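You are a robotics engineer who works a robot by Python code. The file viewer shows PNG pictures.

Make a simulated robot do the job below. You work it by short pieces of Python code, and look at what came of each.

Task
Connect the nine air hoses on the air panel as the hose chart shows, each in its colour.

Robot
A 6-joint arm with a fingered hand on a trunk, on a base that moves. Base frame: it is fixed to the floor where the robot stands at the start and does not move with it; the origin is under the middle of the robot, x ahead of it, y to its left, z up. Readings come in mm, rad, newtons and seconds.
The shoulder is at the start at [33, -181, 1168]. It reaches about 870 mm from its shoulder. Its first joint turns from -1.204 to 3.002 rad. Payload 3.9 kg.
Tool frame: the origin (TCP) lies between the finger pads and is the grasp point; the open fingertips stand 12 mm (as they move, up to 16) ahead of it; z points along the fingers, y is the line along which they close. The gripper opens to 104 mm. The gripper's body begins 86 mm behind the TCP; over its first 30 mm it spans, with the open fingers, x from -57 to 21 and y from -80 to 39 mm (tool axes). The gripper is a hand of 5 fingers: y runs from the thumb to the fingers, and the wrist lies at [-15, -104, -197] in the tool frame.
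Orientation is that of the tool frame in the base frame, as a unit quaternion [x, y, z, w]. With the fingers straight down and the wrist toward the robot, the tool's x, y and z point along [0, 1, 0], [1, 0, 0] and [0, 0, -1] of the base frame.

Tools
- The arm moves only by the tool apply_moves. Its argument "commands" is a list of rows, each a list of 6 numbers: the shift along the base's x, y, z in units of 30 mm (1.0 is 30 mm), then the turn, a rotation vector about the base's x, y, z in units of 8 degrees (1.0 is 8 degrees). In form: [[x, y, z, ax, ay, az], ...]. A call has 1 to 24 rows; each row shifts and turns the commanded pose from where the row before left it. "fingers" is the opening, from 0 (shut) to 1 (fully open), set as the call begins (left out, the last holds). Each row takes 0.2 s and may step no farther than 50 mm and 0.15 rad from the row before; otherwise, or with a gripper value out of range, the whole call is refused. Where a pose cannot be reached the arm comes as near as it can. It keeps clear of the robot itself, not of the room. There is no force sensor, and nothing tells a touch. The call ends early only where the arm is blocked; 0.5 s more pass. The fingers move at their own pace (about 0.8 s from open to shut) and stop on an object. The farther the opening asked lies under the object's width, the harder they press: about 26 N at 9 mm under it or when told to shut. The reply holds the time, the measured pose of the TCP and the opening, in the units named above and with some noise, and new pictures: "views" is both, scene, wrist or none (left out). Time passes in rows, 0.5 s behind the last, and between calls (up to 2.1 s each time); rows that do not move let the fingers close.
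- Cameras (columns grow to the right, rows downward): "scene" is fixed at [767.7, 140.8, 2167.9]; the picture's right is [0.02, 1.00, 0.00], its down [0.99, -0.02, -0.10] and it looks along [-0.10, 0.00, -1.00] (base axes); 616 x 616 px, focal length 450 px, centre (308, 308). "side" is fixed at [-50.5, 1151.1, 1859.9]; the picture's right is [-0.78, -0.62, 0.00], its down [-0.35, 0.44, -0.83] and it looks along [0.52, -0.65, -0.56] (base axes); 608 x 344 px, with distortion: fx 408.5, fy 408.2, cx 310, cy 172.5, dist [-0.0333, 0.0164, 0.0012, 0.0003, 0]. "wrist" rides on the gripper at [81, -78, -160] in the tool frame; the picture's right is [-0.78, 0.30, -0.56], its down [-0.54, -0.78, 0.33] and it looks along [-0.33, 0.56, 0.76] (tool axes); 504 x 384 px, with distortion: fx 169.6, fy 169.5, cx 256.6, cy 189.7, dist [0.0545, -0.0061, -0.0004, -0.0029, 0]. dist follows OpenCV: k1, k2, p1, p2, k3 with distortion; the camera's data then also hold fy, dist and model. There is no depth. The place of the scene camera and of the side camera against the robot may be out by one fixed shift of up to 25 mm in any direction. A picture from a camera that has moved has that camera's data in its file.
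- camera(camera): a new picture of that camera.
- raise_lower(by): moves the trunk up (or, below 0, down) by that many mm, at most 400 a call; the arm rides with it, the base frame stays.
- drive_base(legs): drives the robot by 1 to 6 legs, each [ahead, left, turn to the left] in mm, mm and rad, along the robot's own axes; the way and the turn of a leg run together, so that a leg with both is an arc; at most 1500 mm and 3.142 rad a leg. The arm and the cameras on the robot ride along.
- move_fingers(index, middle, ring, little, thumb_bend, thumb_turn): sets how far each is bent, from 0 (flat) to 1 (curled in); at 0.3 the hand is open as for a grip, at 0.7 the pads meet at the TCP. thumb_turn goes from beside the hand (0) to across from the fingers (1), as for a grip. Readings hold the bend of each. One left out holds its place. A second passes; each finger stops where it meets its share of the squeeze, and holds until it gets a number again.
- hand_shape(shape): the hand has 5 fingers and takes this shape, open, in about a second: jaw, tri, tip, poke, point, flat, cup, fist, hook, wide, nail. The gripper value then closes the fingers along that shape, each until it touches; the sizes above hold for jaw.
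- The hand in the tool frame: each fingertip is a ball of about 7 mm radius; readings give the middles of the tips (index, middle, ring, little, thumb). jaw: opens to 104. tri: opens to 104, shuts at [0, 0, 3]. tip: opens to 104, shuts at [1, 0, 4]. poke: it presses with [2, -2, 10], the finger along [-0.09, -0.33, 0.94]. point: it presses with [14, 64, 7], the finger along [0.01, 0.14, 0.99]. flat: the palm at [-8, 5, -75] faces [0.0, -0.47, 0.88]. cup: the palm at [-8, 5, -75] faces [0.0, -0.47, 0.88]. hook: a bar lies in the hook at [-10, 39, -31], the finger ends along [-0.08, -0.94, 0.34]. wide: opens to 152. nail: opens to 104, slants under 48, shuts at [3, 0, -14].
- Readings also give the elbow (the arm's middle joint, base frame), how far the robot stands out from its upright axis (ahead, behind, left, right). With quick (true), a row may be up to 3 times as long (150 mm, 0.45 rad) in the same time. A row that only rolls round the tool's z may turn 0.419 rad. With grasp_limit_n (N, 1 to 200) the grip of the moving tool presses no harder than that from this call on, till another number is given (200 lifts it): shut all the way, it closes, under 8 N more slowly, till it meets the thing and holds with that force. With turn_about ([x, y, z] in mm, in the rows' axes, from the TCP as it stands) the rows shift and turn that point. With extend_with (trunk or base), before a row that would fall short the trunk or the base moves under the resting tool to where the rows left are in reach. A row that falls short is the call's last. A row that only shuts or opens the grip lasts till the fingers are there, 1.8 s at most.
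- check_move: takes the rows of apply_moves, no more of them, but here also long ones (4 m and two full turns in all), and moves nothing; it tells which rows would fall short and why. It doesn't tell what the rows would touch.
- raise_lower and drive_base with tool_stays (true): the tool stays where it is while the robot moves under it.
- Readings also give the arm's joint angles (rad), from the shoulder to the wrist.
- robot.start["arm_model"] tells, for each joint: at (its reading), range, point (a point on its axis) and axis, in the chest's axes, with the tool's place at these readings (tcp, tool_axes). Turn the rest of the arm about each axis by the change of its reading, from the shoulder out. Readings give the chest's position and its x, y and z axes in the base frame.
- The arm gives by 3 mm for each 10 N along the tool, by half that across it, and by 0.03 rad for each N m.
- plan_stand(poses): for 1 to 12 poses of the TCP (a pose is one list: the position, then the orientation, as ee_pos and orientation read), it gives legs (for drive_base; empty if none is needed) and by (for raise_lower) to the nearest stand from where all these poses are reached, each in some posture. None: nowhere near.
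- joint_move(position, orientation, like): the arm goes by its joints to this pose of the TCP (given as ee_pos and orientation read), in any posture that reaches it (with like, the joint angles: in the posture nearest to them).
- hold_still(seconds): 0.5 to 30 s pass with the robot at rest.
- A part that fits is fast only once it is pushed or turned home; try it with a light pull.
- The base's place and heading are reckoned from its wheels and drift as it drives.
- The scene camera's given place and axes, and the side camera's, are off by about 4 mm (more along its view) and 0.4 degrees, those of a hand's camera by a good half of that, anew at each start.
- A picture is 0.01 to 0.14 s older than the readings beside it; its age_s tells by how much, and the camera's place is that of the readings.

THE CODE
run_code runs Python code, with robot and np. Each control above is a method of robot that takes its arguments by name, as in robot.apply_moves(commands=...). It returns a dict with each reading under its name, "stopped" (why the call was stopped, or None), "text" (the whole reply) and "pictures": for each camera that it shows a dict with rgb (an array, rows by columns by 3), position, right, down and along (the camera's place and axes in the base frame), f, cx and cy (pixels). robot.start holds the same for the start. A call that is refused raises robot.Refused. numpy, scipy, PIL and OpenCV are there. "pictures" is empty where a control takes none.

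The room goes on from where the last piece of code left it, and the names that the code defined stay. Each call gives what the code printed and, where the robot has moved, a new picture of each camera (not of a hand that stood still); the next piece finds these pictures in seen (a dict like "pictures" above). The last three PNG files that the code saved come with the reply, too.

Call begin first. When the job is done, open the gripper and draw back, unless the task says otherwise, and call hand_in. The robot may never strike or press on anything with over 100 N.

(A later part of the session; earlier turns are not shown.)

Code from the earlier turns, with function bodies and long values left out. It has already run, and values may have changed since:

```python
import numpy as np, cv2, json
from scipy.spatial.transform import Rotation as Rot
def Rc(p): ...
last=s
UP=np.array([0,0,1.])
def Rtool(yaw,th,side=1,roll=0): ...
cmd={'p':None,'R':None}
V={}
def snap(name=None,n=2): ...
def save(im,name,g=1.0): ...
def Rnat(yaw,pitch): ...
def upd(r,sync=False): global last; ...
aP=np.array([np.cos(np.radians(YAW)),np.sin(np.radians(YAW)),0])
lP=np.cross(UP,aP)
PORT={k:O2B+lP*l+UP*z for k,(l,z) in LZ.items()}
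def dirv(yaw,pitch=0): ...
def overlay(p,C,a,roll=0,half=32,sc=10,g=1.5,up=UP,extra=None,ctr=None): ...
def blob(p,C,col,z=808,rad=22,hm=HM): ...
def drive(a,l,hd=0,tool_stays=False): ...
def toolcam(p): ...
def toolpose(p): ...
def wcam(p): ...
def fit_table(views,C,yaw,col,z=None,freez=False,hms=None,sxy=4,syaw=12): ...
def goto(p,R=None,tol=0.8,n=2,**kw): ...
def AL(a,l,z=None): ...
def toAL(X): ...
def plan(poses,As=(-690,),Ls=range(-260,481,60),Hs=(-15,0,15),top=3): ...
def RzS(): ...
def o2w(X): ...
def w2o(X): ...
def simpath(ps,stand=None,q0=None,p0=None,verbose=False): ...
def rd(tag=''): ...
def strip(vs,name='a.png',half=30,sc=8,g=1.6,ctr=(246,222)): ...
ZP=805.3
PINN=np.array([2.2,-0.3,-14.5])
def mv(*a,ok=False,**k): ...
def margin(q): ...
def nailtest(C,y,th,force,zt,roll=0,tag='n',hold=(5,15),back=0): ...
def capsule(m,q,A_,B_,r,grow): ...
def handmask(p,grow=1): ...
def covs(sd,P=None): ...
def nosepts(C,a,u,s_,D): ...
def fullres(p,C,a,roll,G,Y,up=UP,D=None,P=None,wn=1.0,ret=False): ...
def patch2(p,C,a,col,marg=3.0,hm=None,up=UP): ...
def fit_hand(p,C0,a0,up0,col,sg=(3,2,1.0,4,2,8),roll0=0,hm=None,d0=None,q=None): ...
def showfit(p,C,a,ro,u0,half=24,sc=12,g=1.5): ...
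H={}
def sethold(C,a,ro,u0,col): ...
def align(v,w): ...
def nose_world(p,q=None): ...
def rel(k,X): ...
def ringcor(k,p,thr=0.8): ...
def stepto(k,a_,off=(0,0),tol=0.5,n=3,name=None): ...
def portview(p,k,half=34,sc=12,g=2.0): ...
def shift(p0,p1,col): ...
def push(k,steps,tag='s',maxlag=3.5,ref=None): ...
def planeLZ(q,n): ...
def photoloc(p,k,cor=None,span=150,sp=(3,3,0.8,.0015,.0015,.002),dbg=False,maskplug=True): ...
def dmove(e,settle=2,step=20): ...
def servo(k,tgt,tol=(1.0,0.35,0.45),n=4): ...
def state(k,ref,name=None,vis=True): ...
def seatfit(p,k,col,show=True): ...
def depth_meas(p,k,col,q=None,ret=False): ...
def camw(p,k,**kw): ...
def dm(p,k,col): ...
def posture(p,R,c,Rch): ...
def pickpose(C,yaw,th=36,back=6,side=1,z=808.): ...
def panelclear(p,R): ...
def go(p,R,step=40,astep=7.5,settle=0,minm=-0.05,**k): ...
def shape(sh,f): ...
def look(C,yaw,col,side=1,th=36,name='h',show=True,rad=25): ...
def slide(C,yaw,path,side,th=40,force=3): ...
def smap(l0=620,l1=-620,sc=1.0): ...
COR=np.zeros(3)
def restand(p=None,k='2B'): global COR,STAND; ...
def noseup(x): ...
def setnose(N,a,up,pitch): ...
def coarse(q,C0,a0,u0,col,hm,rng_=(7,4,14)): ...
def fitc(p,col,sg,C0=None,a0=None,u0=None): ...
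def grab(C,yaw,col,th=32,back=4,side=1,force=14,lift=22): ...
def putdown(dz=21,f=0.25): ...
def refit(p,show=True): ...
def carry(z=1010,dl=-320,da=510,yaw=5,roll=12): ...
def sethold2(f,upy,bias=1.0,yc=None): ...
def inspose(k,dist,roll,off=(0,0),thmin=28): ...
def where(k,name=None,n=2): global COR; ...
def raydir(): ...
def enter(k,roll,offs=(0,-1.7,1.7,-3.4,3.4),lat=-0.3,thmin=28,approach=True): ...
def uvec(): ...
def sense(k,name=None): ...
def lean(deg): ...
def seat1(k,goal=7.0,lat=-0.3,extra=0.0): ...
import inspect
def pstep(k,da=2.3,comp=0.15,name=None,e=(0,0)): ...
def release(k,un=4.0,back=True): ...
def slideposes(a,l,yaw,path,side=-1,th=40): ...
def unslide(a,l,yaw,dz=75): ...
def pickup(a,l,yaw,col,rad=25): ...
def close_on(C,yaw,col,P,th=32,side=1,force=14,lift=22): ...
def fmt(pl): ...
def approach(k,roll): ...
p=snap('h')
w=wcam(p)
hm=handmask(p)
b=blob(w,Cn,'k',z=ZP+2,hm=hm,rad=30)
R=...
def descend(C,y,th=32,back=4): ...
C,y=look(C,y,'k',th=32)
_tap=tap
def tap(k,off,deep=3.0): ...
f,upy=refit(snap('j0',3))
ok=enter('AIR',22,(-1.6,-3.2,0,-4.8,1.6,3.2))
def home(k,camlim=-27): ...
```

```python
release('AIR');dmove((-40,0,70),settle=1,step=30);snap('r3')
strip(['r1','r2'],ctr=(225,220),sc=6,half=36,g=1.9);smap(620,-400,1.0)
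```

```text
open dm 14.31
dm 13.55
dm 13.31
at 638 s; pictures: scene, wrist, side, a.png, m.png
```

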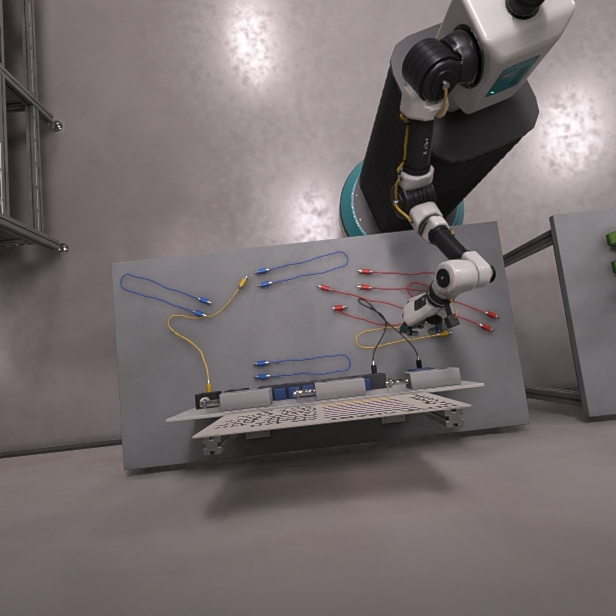

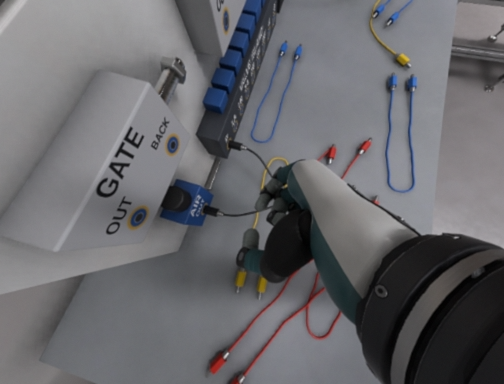

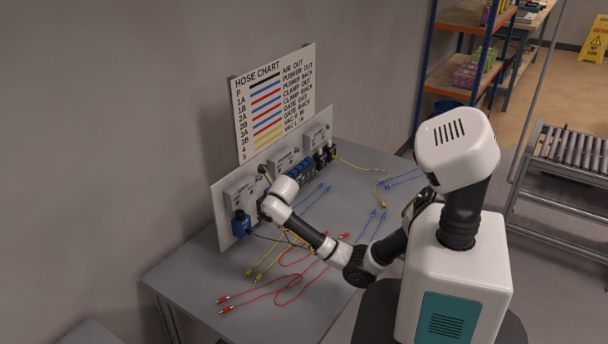

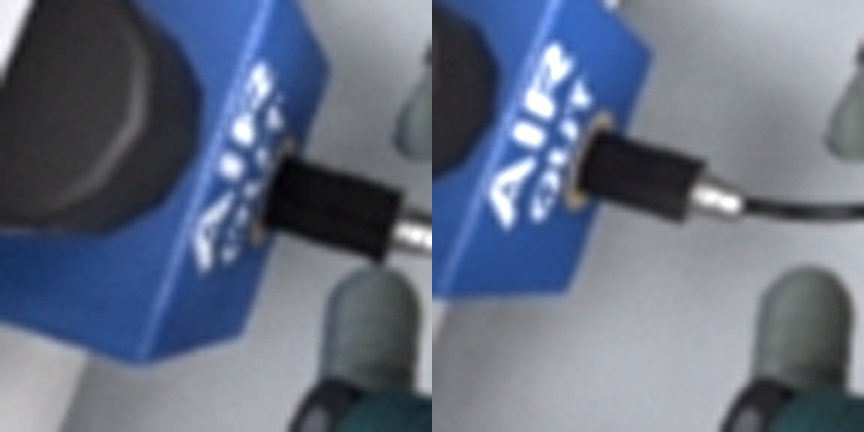

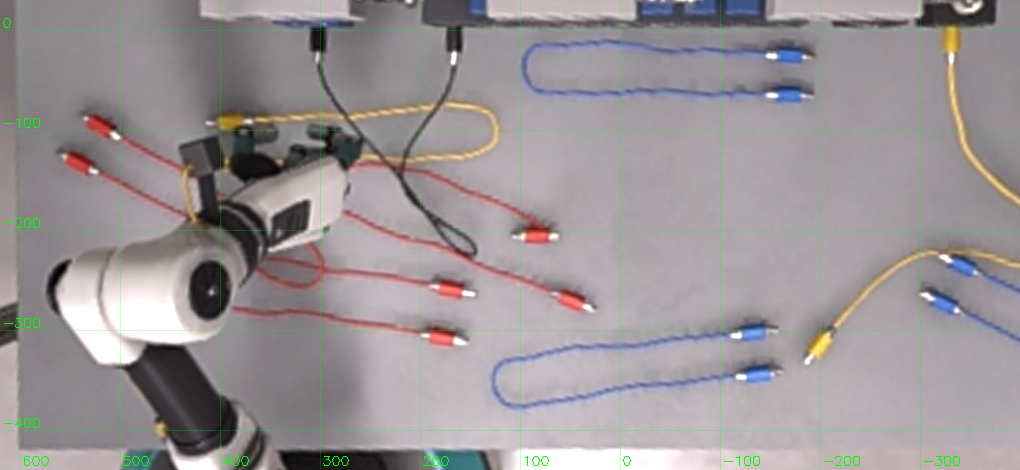

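```python
ps=slideposes(-67,-168,-85,[(-105,-160,-70),(-140,-130,-30),(-140,-105,5)])
print([round(panelclear(*x)) for x in ps])
pk=[pickpose(AL(-135,-110),y,32,4) for y in (-30,-5)]
print(fmt(plan(ps+pk,As=(-690,-720),Ls=range(140,400,40),Hs=(0,8),top=6)))
ps=[inspose('1A',d,22) for d in (60,-14)]
print(fmt(plan(ps,As=(-690,),Ls=range(220,481,40),Hs=(0,8),top=8)))
```

```text
[1, 49, 104, 120]
[(1.37, -690, 300, 8), (1.37, -690, 260, 8), (1.26, -690, 340, 8), (1.28, -690, 220, 8), (1.16, -690, 260, 0), (1.1, -720, 220, 8)]
[(1.35, -690, 420, 0), (1.83, -690, 460, 8), (1.95, -690, 420, 8), (2.0, -690, 380, 8), (1.22, -690, 380, 0), (1.19, -690, 460, 0), (1.51, -690, 340, 8), (0.88, -690, 300, 8)]
at 638 s; pictures: none, as the robot has not moved
```

```python
go(w2o(AL(-170,170,1000)),Rnat(10,25));drive(-692,295,8);restand();shape('tip',0.28);print(last['fingertips'])
def toreverse(a,l,yaw):
    go(w2o(AL(min(a-50,-150),l+30,960)),Rnat(10,20));go(w2o(AL(min(a-20,-120),l+10,920)),Rtool(yaw,40,-1))
toreverse(-67,-168,-70)
R=Rtool(-70,40,-1);Cg=w2o(AL(-67,-168,ZP));go(Cg+UP*45-dirv(-70)*5-RzS().T@aP*25,R,settle=2);p=snap('h');w=wcam(p);hm=handmask(p)
b=blob(w,Cg,'b',z=ZP+2,hm=hm,rad=20);f=fit_table([w],b,-85,'b',hms=[hm]);C,y=f[0],f[1];print(toAL(o2w(C)),y,f[3]);save(overlay(w,C,dirv(y),f[2],half=50,sc=4),'h.png')
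```

```text
Traceback (most recent call last):
  File "code116", line 1, in <module>
    go(w2o(AL(-170,170,1000)),Rnat(10,25));drive(-692,295,8);restand();shape('tip',0.28);print(last['fingertips'])
    ~~^^^^^^^^^^^^^^^^^^^^^^^^^^^^^^^^^^^^
  File "code77", line 6, in go
    if 'every row' not in t or ms[0]<-0.6: raise RuntimeError('path margin %s q %s %s'%(ms,q[JI],t[:110]))
                                           ^^^^^^^^^^^^^^^^^^^^^^^^^^^^^^^^^^^^^^^^^^^^^^^^^^^^^^^^^^^^^^^
RuntimeError: path margin [-1.76] q [-0.49  1.27  2.13 -0.12 -0.83  1.44] would fall short: row 1 (row 1: the arm can't take that pose from this posture; short by 30.0 mm and 0.384 rad
at 638 s; pictures: scene, wrist, side
```

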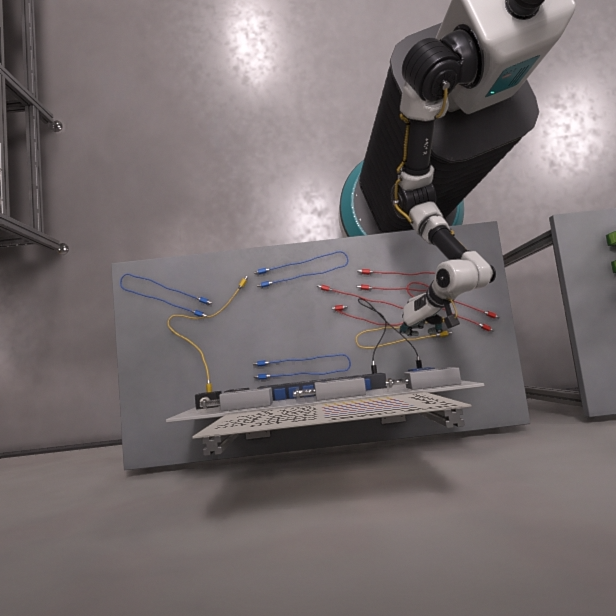

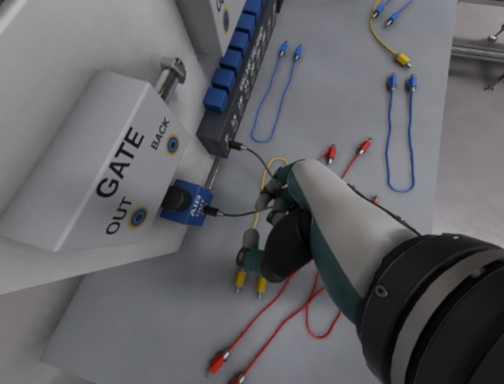

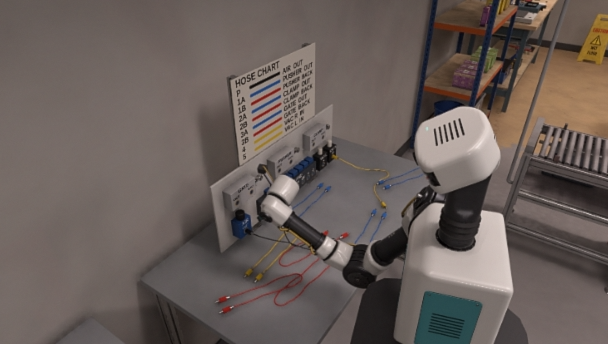

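```python
dmove((-15,0,25),settle=0);drive(-692,295,8);restand();shape('tip',0.28);print(last['fingertips'])
def toreverse(a,l,yaw):
    P=w2o(AL(min(a-50,-150),l+30,950));go(P,Rtool(60,20,1));go(w2o(AL(min(a-20,-120),l+10,920)),Rtool(yaw,40,-1))
toreverse(-67,-168,-70)
R=Rtool(-70,40,-1);Cg=w2o(AL(-67,-168,ZP));go(Cg+UP*45-dirv(-70)*5-RzS().T@aP*25,R,settle=2);p=snap('h');w=wcam(p);hm=handmask(p)
b=blob(w,Cg,'b',z=ZP+2,hm=hm,rad=20);f=fit_table([w],b,-85,'b',hms=[hm]);C,y=f[0],f[1];print(toAL(o2w(C)),y,f[3]);save(overlay(w,C,dirv(y),f[2],half=50,sc=4),'h.png')
```

```text
base a,l,hd [-694.8  298.8    7.8]
stand [-2.9962 -0.4895  0.0081] px 15038 rms 0.68 dz 0.7
[[1.4, 20.6, 4.4], [-9.2, -3.5, -46.3], [-25.6, -7.2, -54.2], [-36.2, -8.0, -61.3], [0.2, -21.7, 2.6]]
[ -65.66 -171.32  805.3 ] -86.30591375176652 1.0906217758205978
at 651 s; pictures: scene, wrist, side, h.png
```

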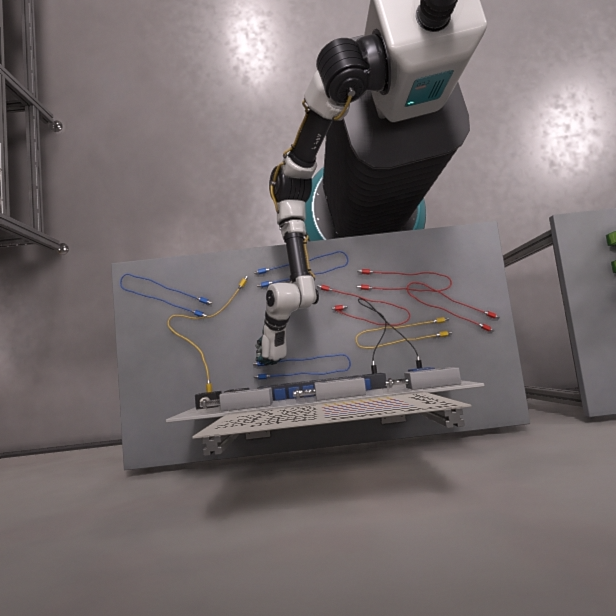

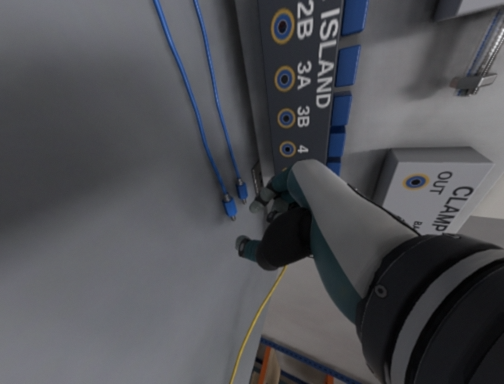

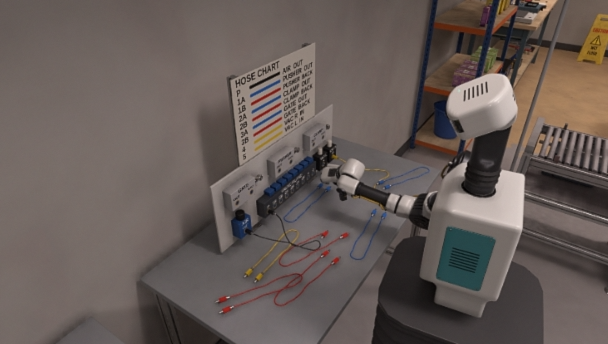

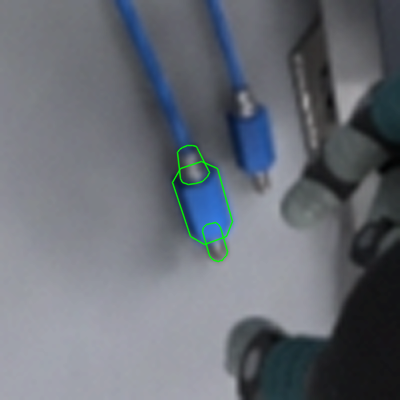

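```python
slide(C,-74,[(-105,-163,-68),(-140,-135,-30),(-138,-108,5)],-1)
go(cmd['p']+UP*60,cmd['R']);smap(300,-400,1.2)
```

```text
slide widths 8.2 6.8
at 666 s; pictures: scene, wrist, side, m.png
```

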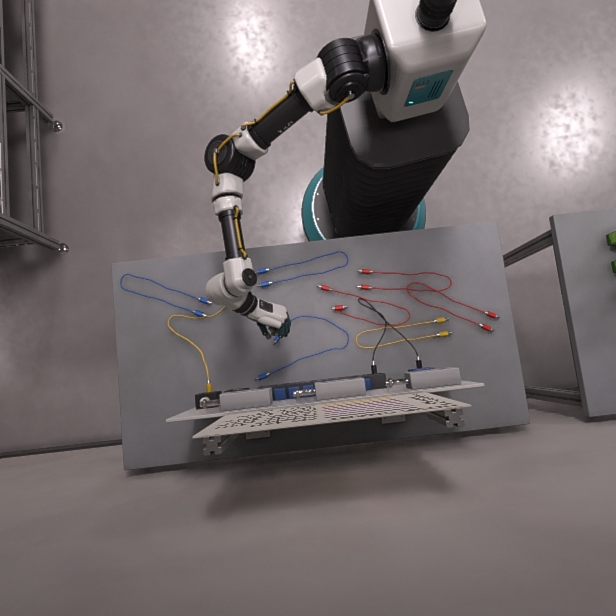

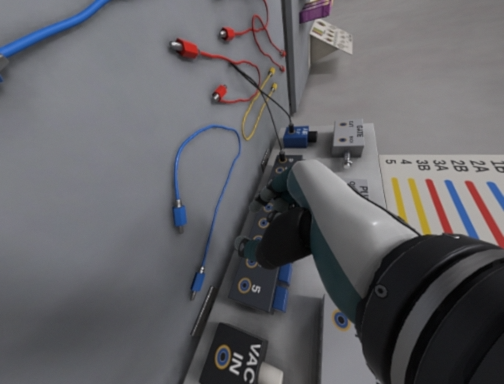

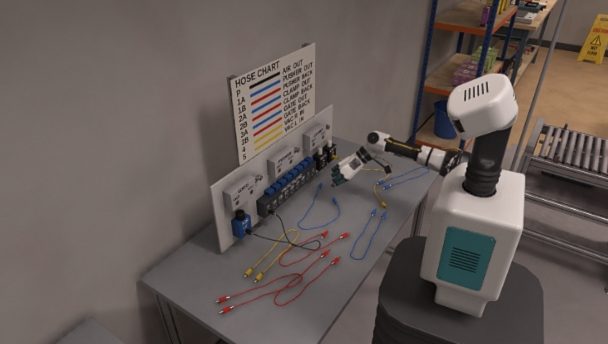

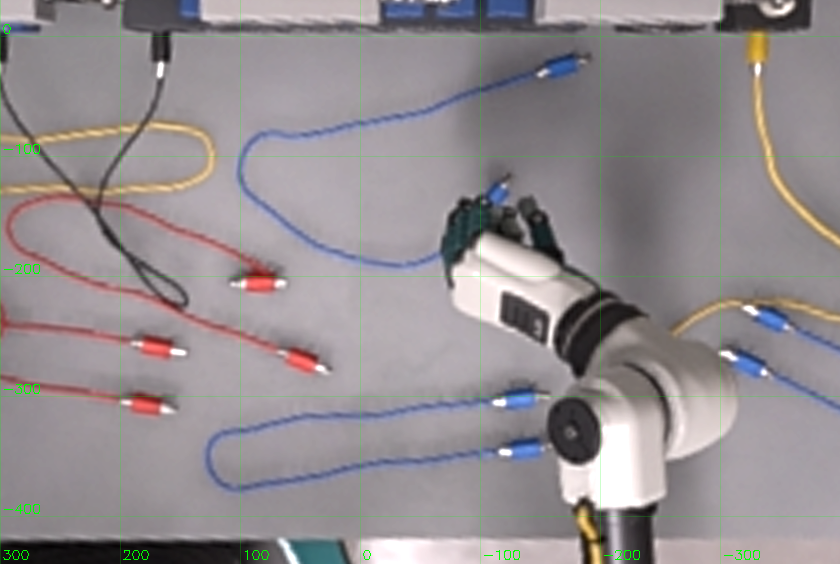

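```python
def pickup(a,l,yaw,col,rad=25,back=5,th=32,force=10):
    shape('nail',0.25);C,y=look(w2o(AL(a,l,ZP)),yaw,col,th=32,rad=rad,show=False)
    P=descend(C,y,th,back);close_on(C,y,col,P,th=th,force=force);return C,y
unslide(-132,-111,-25,dz=10);C,y=pickup(-132,-111,-33,'b');upd(robot.hold_still(seconds=1));rd()
```

```text
Traceback (most recent call last):
  File "code119", line 4, in <module>
    unslide(-132,-111,-25,dz=10);C,y=pickup(-132,-111,-33,'b');upd(robot.hold_still(seconds=1));rd()
    ~~~~~~~^^^^^^^^^^^^^^^^^^^^^
  File "code96", line 3, in unslide
    go(cmd['p']+UP*dz,cmd['R']);P=w2o(AL(a-60,l,930));go(P,Rtool(90,15,1));go(P,Rtool(45,25,1));go(P,Rtool(yaw,32,1))
                                                      ~~^^^^^^^^^^^^^^^^^^
  File "code77", line 6, in go
    if 'every row' not in t or ms[0]<-0.6: raise RuntimeError('path margin %s q %s %s'%(ms,q[JI],t[:110]))
                                           ^^^^^^^^^^^^^^^^^^^^^^^^^^^^^^^^^^^^^^^^^^^^^^^^^^^^^^^^^^^^^^^
RuntimeError: path margin [-0.78] q [-0.44  1.49  1.85  1.07 -0.49  0.84] would fall short: row 1 (row 1: the arm can't take that pose from this posture; short by 4.0 mm and 0.087 rad;
at 666 s; pictures: scene, wrist, side
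```

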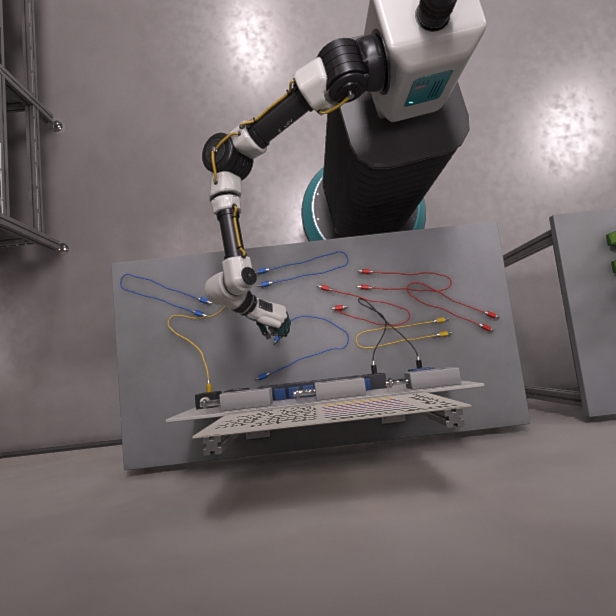

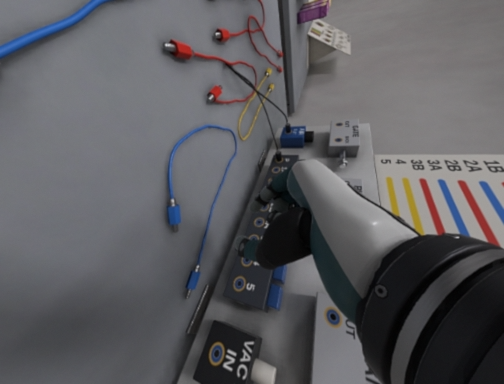

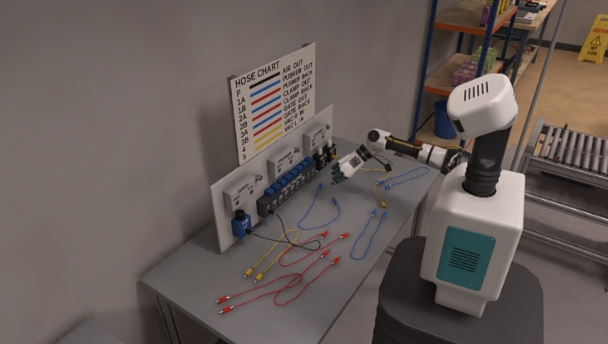

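```python
R00=Rtool(0,0,1)
def eul(R):
    e=Rot.from_matrix(R@R00.T).as_euler('ZXY',degrees=True);e[0]=(e[0]+80)%360-80;return e
def fromeul(e): return Rot.from_euler('ZXY',e,degrees=True).as_matrix()@R00
def route(p,R,step=40,astep=7.5,zmin=880,dry=False,**k):
    p=np.array(p,float);p0=cmd['p'].copy();e0,e1=eul(cmd['R']),eul(R);n=int(max(2,np.ceil(np.abs(e1-e0).max()/35)));best=None
    aO=RzS().T@aP;lO=RzS().T@lP;pc=min(panelclear(o2w(p0),cmd['R']),panelclear(o2w(p),R),45)
    for da,dl,dz,dt in [(0,0,0,0),(0,60,0,0),(0,120,0,0),(0,-60,0,0),(-40,0,0,0),(-40,80,0,0),(30,60,0,0),(0,0,-40,0),(0,60,-40,0),(0,0,50,0),(0,0,0,15),(0,0,0,-15),(0,100,0,15),(0,100,0,-15),(0,-120,0,0),(-80,0,0,0),(0,180,0,0)]:
        ps=[]
        for i in range(1,n+1):
            s=i/n;bmp=np.sin(np.pi*s);q=p0+(p-p0)*s+bmp*(aO*da+lO*dl+UP*dz)
            if i<n: q[2]=max(q[2],min(zmin,max(p0[2],p[2])))
            ps.append((q,fromeul(e0+(e1-e0)*s+np.array([0,0,dt*bmp]))))
        if min(panelclear(o2w(a_),b_) for a_,b_ in ps)<pc-3: continue
        m=min(simpath(ps)[0]);sc=min(m,0.6)-(abs(da)+abs(dl)+abs(dz)+3*abs(dt))/1500
        if best is None or sc>best[0]: best=(sc,m,ps,(da,dl,dz,dt))
        if m>0.6 and sc>0.5: break
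    if best is None or best[1]<-0.3: raise RuntimeError('no route %s'%(None if best is None else best[1]))
    if dry: return best[1],best[3]
    for i,(a_,b_) in enumerate(best[2]): r=go(a_,b_,step=step,astep=astep,**(k if i==n-1 else {}))
    return r
print(eul(Rtool(30,32,1,22)),eul(cmd['R']))
print(route(w2o(AL(-175,-85,915)),Rtool(-33,32,1),dry=True));route(w2o(AL(-175,-85,915)),Rtool(-33,32,1))
C,y=pickup(-132,-111,-33,'b');upd(robot.hold_still(seconds=1));rd()
```

```text
[ 30.  22. -32.] [185.   0.  40.]
(0.43, (0, 0, 0, 0))
plug [-134.4 -115.4  805.3] yaw -34.5 -33.1 e 0.99 111
touch z 808.1 back 10.5 lateral -4.7 yaw -13.5
Traceback (most recent call last):
  File "code120", line 24, in <module>
    C,y=pickup(-132,-111,-33,'b');upd(robot.hold_still(seconds=1));rd()
        ~~~~~~^^^^^^^^^^^^^^^^^^^
  File "code119", line 3, in pickup
    P=descend(C,y,th,back);close_on(C,y,col,P,th=th,force=force);return C,y
                           ~~~~~~~~^^^^^^^^^^^^^^^^^^^^^^^^^^^^^
  File "code101", line 6, in close_on
    if bk>9 or bk<-2 or abs(lat)>6: strip(['g0'],ctr=(250,220),sc=6);raise RuntimeError('plug is off')
                                                                     ^^^^^^^^^^^^^^^^^^^^^^^^^^^^^^^^^
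RuntimeError: plug is off
at 688 s; pictures: scene, wrist, side, a.png
```

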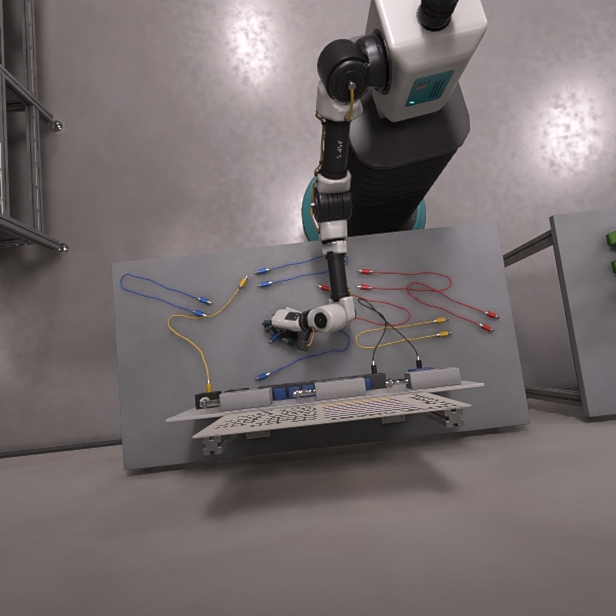

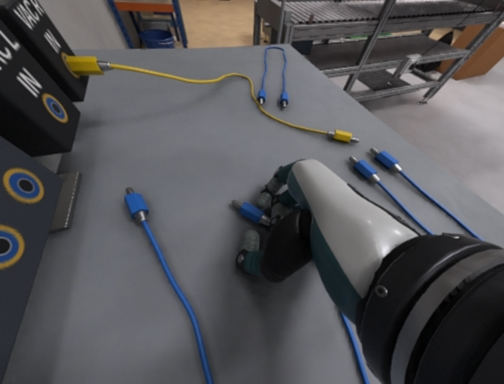

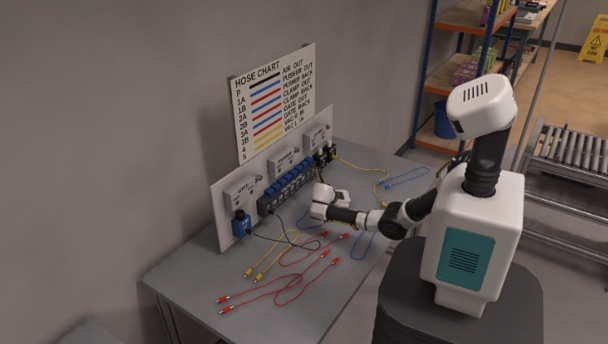

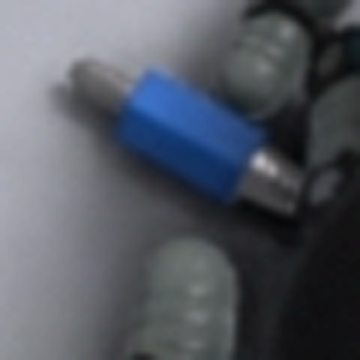

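```python
P=cmd['p']+UP*1.5;Cw=o2w(V['g0']['cmd'][0]);t,Rm=toolpose(V['g0']);C=t+Rm@H['C0'];y=-33.1
mv(P+UP*4,settle=2,quiet=True);snap('d2');mv(P+UP*10,settle=2,quiet=True);snap('d3');mv(P+UP*30,settle=2,quiet=True);snap('d4')
ims=[overlay(wcam(V[v]),C,dirv(y),0,half=45,sc=4,g=1.6) for v in ['h','d1','g0','d2','d3','d4']]
save(np.vstack([np.hstack(ims[:3]),np.hstack(ims[3:])]),'a.png')
```

```text
at 690 s; pictures: scene, wrist, side, a.png
```

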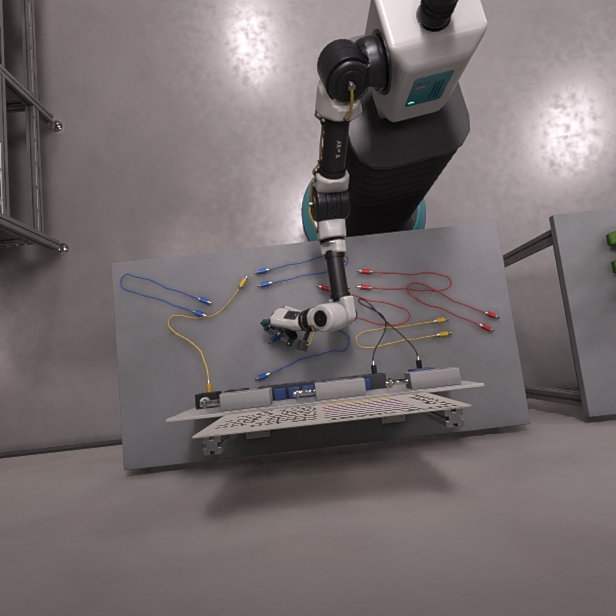

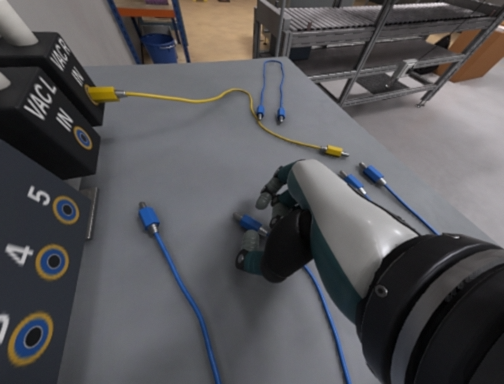

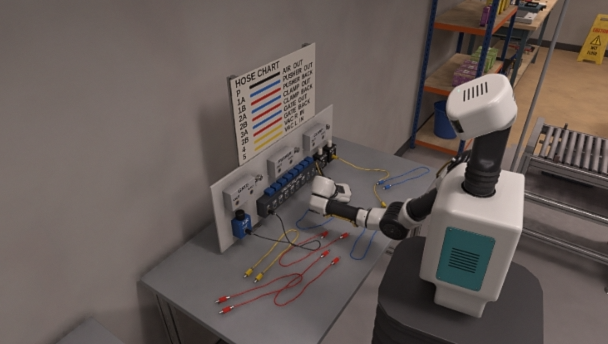

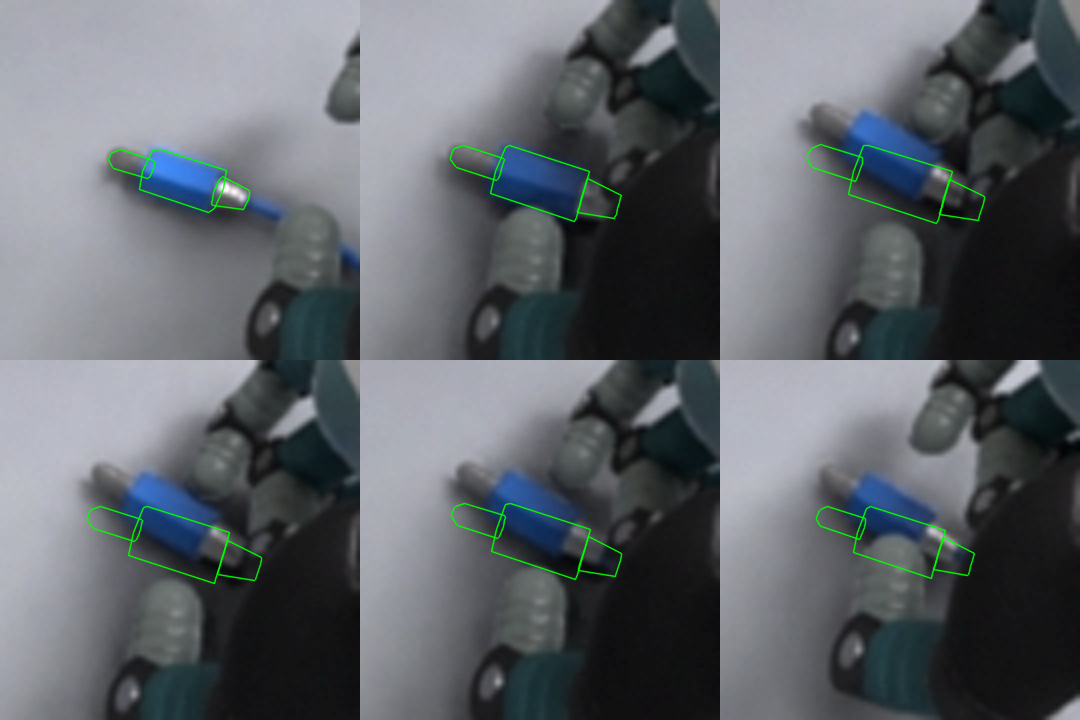

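```python
C,y=look(C+dirv(y)*5,-46,'b',th=32,show=False)
P,R=pickpose(C,y,30,5);print(simpath([(P+UP*26,R),(P,R)]))
go(P+UP*26,R);goto(P+UP*9,R,n=2);snap('d1')
for i,z in enumerate((5,2,0)): mv(P+UP*z,settle=1,quiet=True);snap('d%d'%(i+2))
ims=[overlay(wcam(V[v]),C,dirv(y),0,half=40,sc=4,g=1.6) for v in ['d1','d2','d3','d4']];save(np.hstack(ims),'a.png')
print([round((toolpose(V[v])[0]+toolpose(V[v])[1]@PINN)[2],1) for v in ['d1','d2','d3','d4']])
```

```text
plug [-135.8 -124.4  805.3] yaw -47.1 -46.3 e 0.84 122
([0.89, 0.54], array([ 0.72,  0.2 ,  0.  ,  0.54, -0.61, -1.54,  2.75]))
[np.float64(816.3), np.float64(813.3), np.float64(809.6), np.float64(807.8)]
at 695 s; pictures: scene, wrist, side, a.png
```

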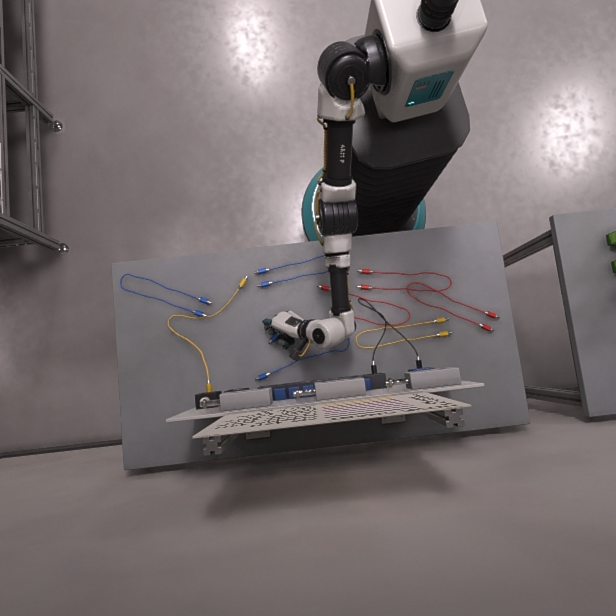

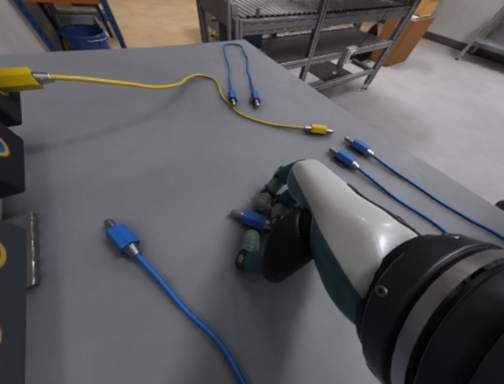

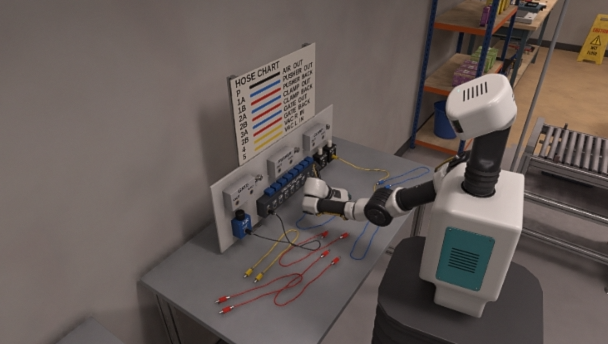

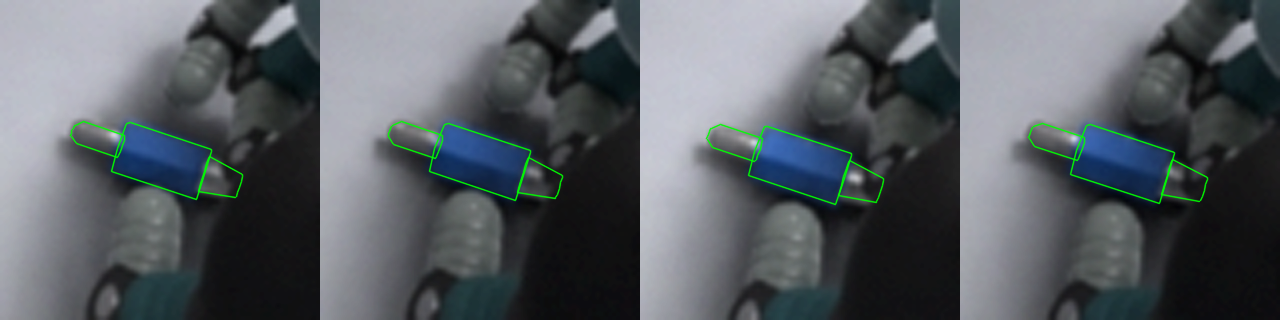

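```python
close_on(C,y,'b',P+UP*2.0,th=30,force=10);upd(robot.hold_still(seconds=1));rd()
```

```text
touch z 808.1 back 4.2 lateral -0.0 yaw 0.2
widths 10.7 10.7 10.1
  open [ 0.07 -0.15 -0.32  0.27  0.68 -1.58] 149 held [ -0.41   0.52  -1.02   0.77   5.45 -10.07] 80 nose up -0.0 1.4
  hold: nose [27.07 -1.25  1.54] up 1.5 pitch 4.8 yaw 0.5 lever 29.4
 t 701.2 w 10.1 pos [704.2, 41.2, 816.7] [3.5, 10.8, -14.3] [2.4, -15.1, -14.6]
at 701 s; pictures: scene, wrist, side, a.png
```

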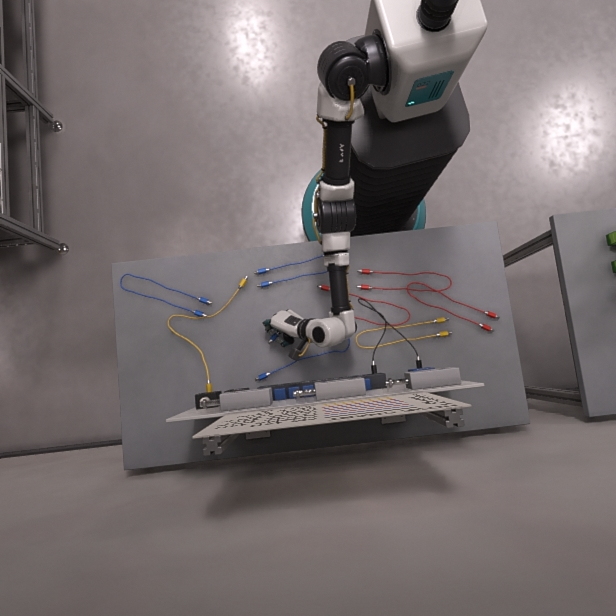

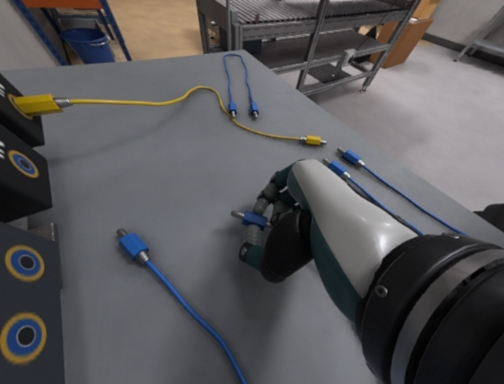

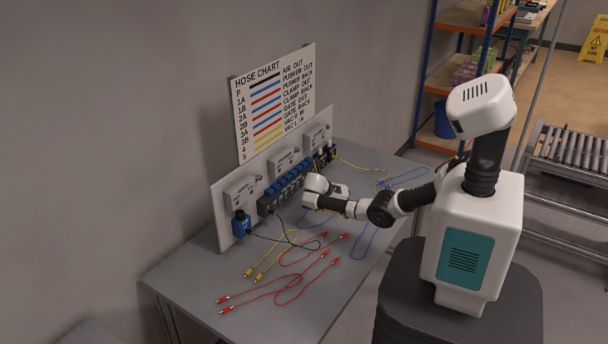

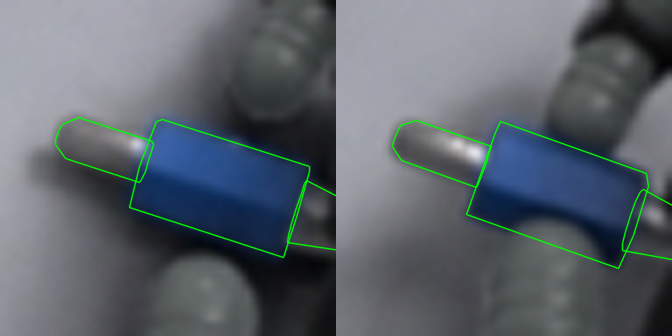

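```python
mv(cmd['p']-UP*12,quiet=True)
for i,F in enumerate((14,18)):
    mv(fingers=0,settle=8,quiet=True,grasp_limit_n=F);rd(F);snap('t%d'%i)
upd(robot.hold_still(seconds=3));rd();snap('t2');strip(['t0','t1','t2'],ctr=(250,218),sc=6)
```

```text
14 t 703.7 w 10.0 pos [703.1, 41.8, 804.3] [4.1, 11.2, -14.3] [2.7, -13.5, -15.1]
18 t 705.6 w 8.7 pos [703.1, 41.8, 804.4] [2.3, 10.9, -12.7] [2.7, -13.5, -15.1]
 t 708.6 w 8.7 pos [703.1, 41.8, 804.4] [2.3, 10.9, -12.7] [2.7, -13.5, -15.1]
at 709 s; pictures: scene, wrist, side, a.png
```

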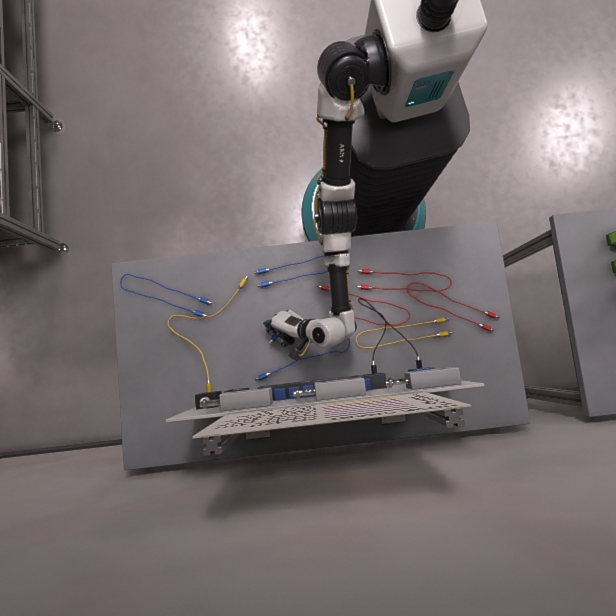

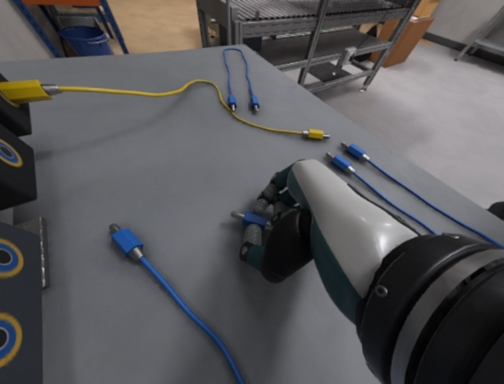

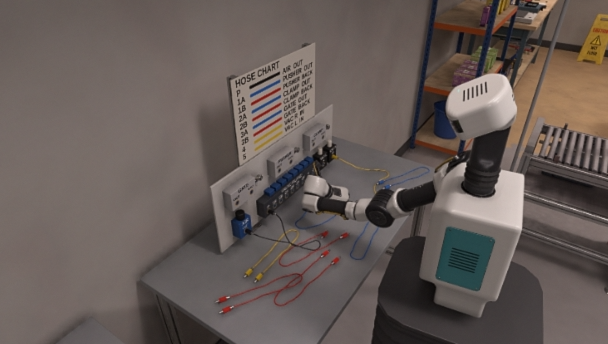

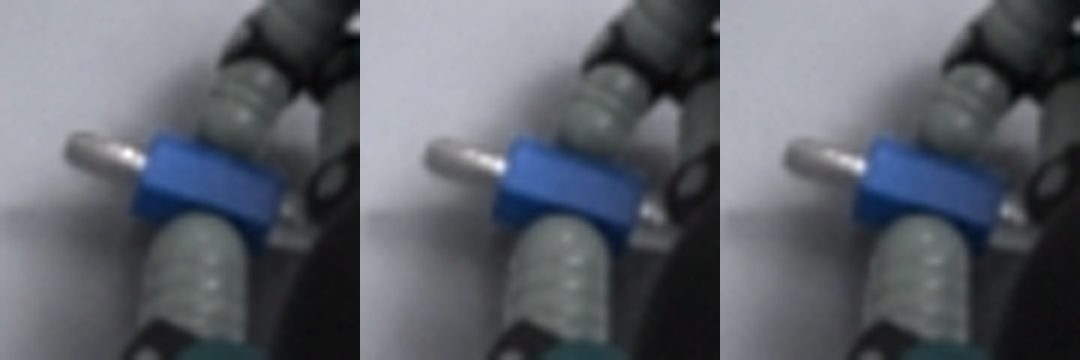

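```python
mv(cmd['p']+UP*30,fingers=0,quiet=True,grasp_limit_n=14,step=15);snap('g2',2)
go(w2o(AL(-150,-40,950)),Rtool(-5,32,1,12),step=25,astep=6);drive(-690,375,8);restand();rd()
approach('1A',22)
ok=enter('1A',22,(-1.6,-3.2,0,-4.8,1.6,3.2));print(ok)
if ok: print(seat1('1A'))
snap('n0');strip(['j0','tp','n0'],ctr=(252,217),half=30,sc=6,g=1.8,name='b.png')
```

```text
base a,l,hd [-684.7  370.9    8.1]
stand [-3.9502  1.8036  0.0072] px 21466 rms 0.73 dz 0.6
 t 713.3 w 9.5 pos [681.7, 200.0, 951.0] [2.7, 11.2, -14.1] [1.5, -13.8, -15.1]
  refit [ -1.44   3.32   4.07  -6.87  -5.85 -10.17] 140 px [232.48 211.78] up(fit) 1.4 up(plane) 2.7
  centre up 0.8
  hold: nose [26.38 -1.13 -0.14] up 2.6 pitch 4.0 yaw -2.5 lever 28.0
tap [-0.4 -1.6] from [-3.26 -0.5  -1.84] to [-0.26 -0.76 -3.08] shift [1.4 0.6] 0.99 depth -1.9
tap [-0.4 -3.2] from [-3.4  -0.41 -3.54] to [ 0.01 -1.26 -4.78] shift [1.8 0.2] 0.98 depth -1.8
tap [-0.3  0. ] from [-3.57 -0.49 -0.38] to [ 2.28 -1.23 -0.78] shift [ 0.2 -0.2] 0.99 depth 2.2
True
  cmd 3.0 at [ 2.2 -1.3 -0.8] shift [0.2 0. ] 0.99 depth 2.1 w 6.1 cam -28
  cmd 5.2 at [ 3.7 -0.7 -0.2] shift [ 0.6 -0.2] 0.99 depth 3.2 w 6.9 cam -25
  cmd 7.7 at [ 5.1 -0.6  1.2] shift [ 0.8 -0.2] 0.99 depth 4.4 w 6.9 cam -24
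  cmd 10.2 at [ 7.9 -0.1  1.8] shift [0.8 0. ] 0.98 depth 7.1 w 7.0 cam -22
True
at 731 s; pictures: scene, wrist, side, a.png, b.png
```

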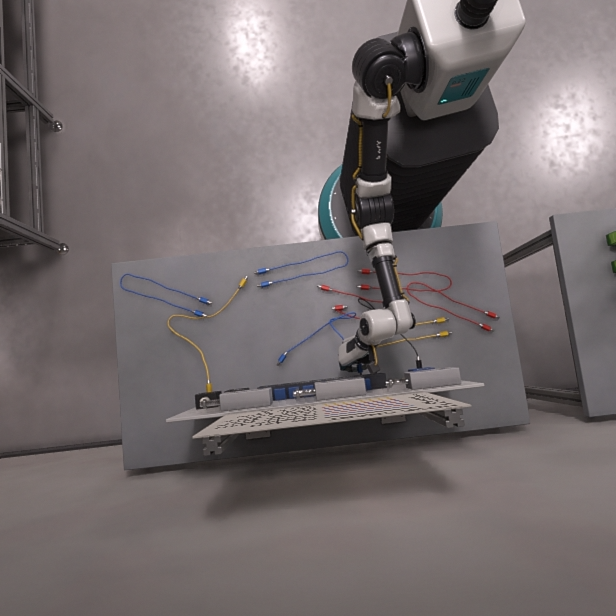

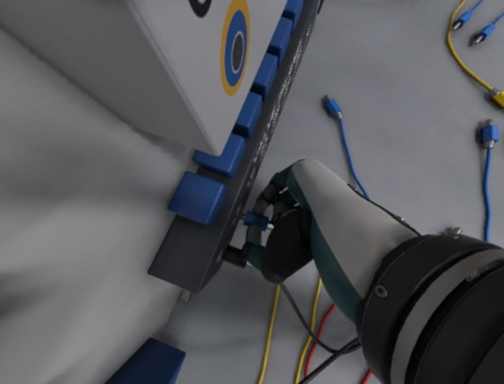

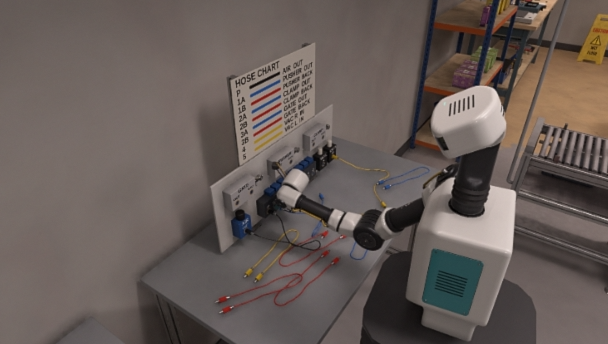

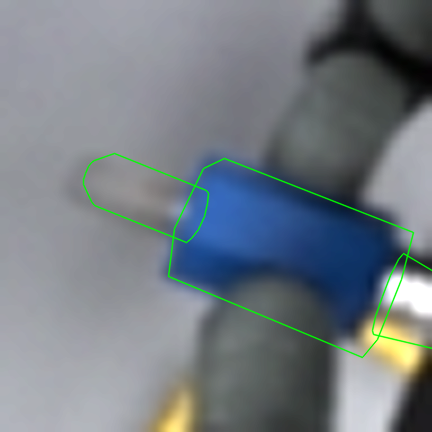

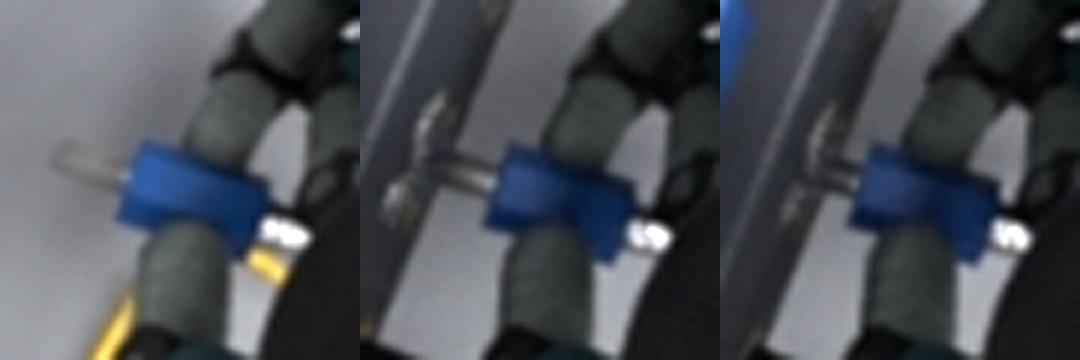

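```python
src=inspect.getsource(home).replace('(15-depth)','(17.5-depth)');exec(src)
if home('1A'):
    release('1A');dmove((-40,0,70),settle=1,step=30);smap(500,-400,1.0)
```

```text
cmd 10.2 at [ 8.  -0.   1.8] shift [0.8 0. ] 0.98 depth 7.2 w 7.0 cam -22
  cmd 10.2 at [7.6 0.  0.5] shift [ 0.6 -0.2] 0.99 depth 7.1 w 7.0 cam -29
     dm 7.51
  cmd 12.5 at [7.9 0.  0.6] shift [1. 0.] 0.99 depth 6.9 w 7.0 cam -29
     dm 7.52
  cmd 14.8 at [ 8.7 -0.   0.9] shift [1.6 0.2] 0.99 depth 7.0 w 7.0 cam -28
     dm 7.55
  cmd 17.1 at [10.   0.2  1.6] shift [2.6 0.4] 0.98 depth 7.3 w 7.2 cam -27
     dm 7.8
  cmd 19.4 at [11.5  0.7  1.9] shift [3.2 0.8] 0.98 depth 8.1 w 7.6 cam -25
     dm 8.51
  cmd 21.7 at [13.   0.4  1.6] shift [4.4 1.2] 0.96 depth 8.3 w 7.6 cam -24
     dm 8.82
at 735 s; pictures: scene, wrist, side, a.png
```

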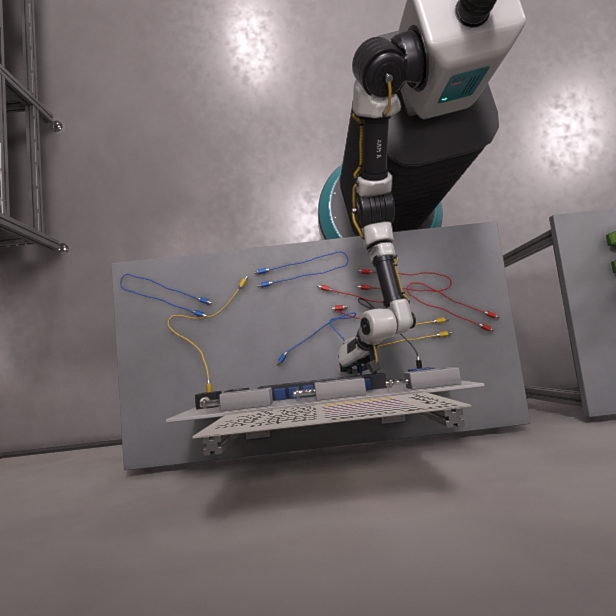

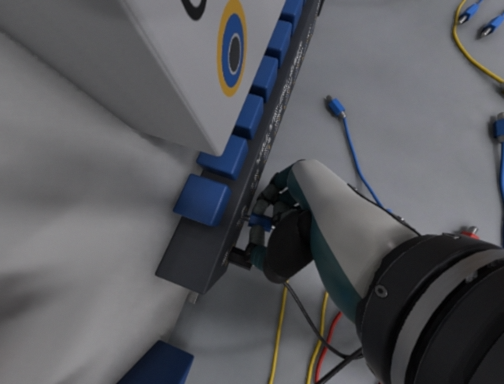

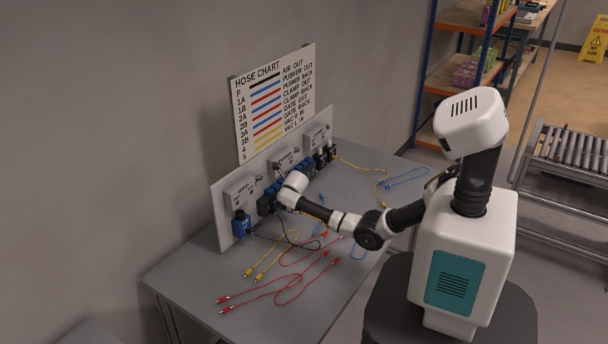

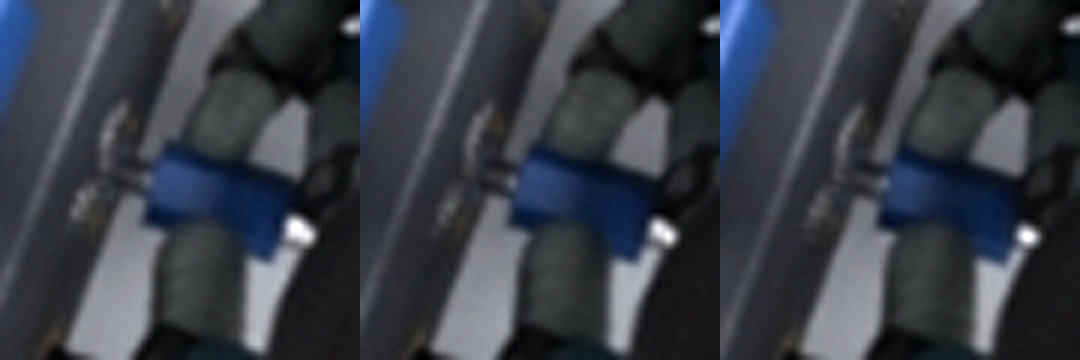

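```python
k='1A';dmove((-6,-0.9,-0.9),settle=1);r,depth,p,sh=sense(k,'d0');mv(fingers=0.2,settle=4,quiet=True);r,p=where(k,'d1');print(r,dm(p,k,'b'));rd()
def pinchpos(p,k):
    q=photoloc(p,k,maskplug=False)[0];Rw=Rc(q)@Rc(toolcam(p)).T;t=q['position']-Rw@toolcam(p)['position'];X=t+Rw@PINN-PORT[k];return np.array([X@aP,X@lP,X[2]])
print('pinch point',pinchpos(V['d0'],k),pinchpos(p,k))
strip(['d0','d1'],ctr=(252,217),half=30,sc=8,g=1.8)
```

```text
cmd 21.7 at [12.3  0.5  2. ] shift [3.8 0.8] 0.97 depth 8.2 w 7.4 cam -26
[12.18  0.26  5.37] 11.3
 t 739.8 w 21.1 pos [809.6, 290.9, 864.9] [2.5, 17.8, -14.2] [2.1, -19.0, -14.6]
pinch point [-15.51  -1.51   2.62] [-14.29  -1.61   5.93]
at 740 s; pictures: scene, wrist, side, a.png
```

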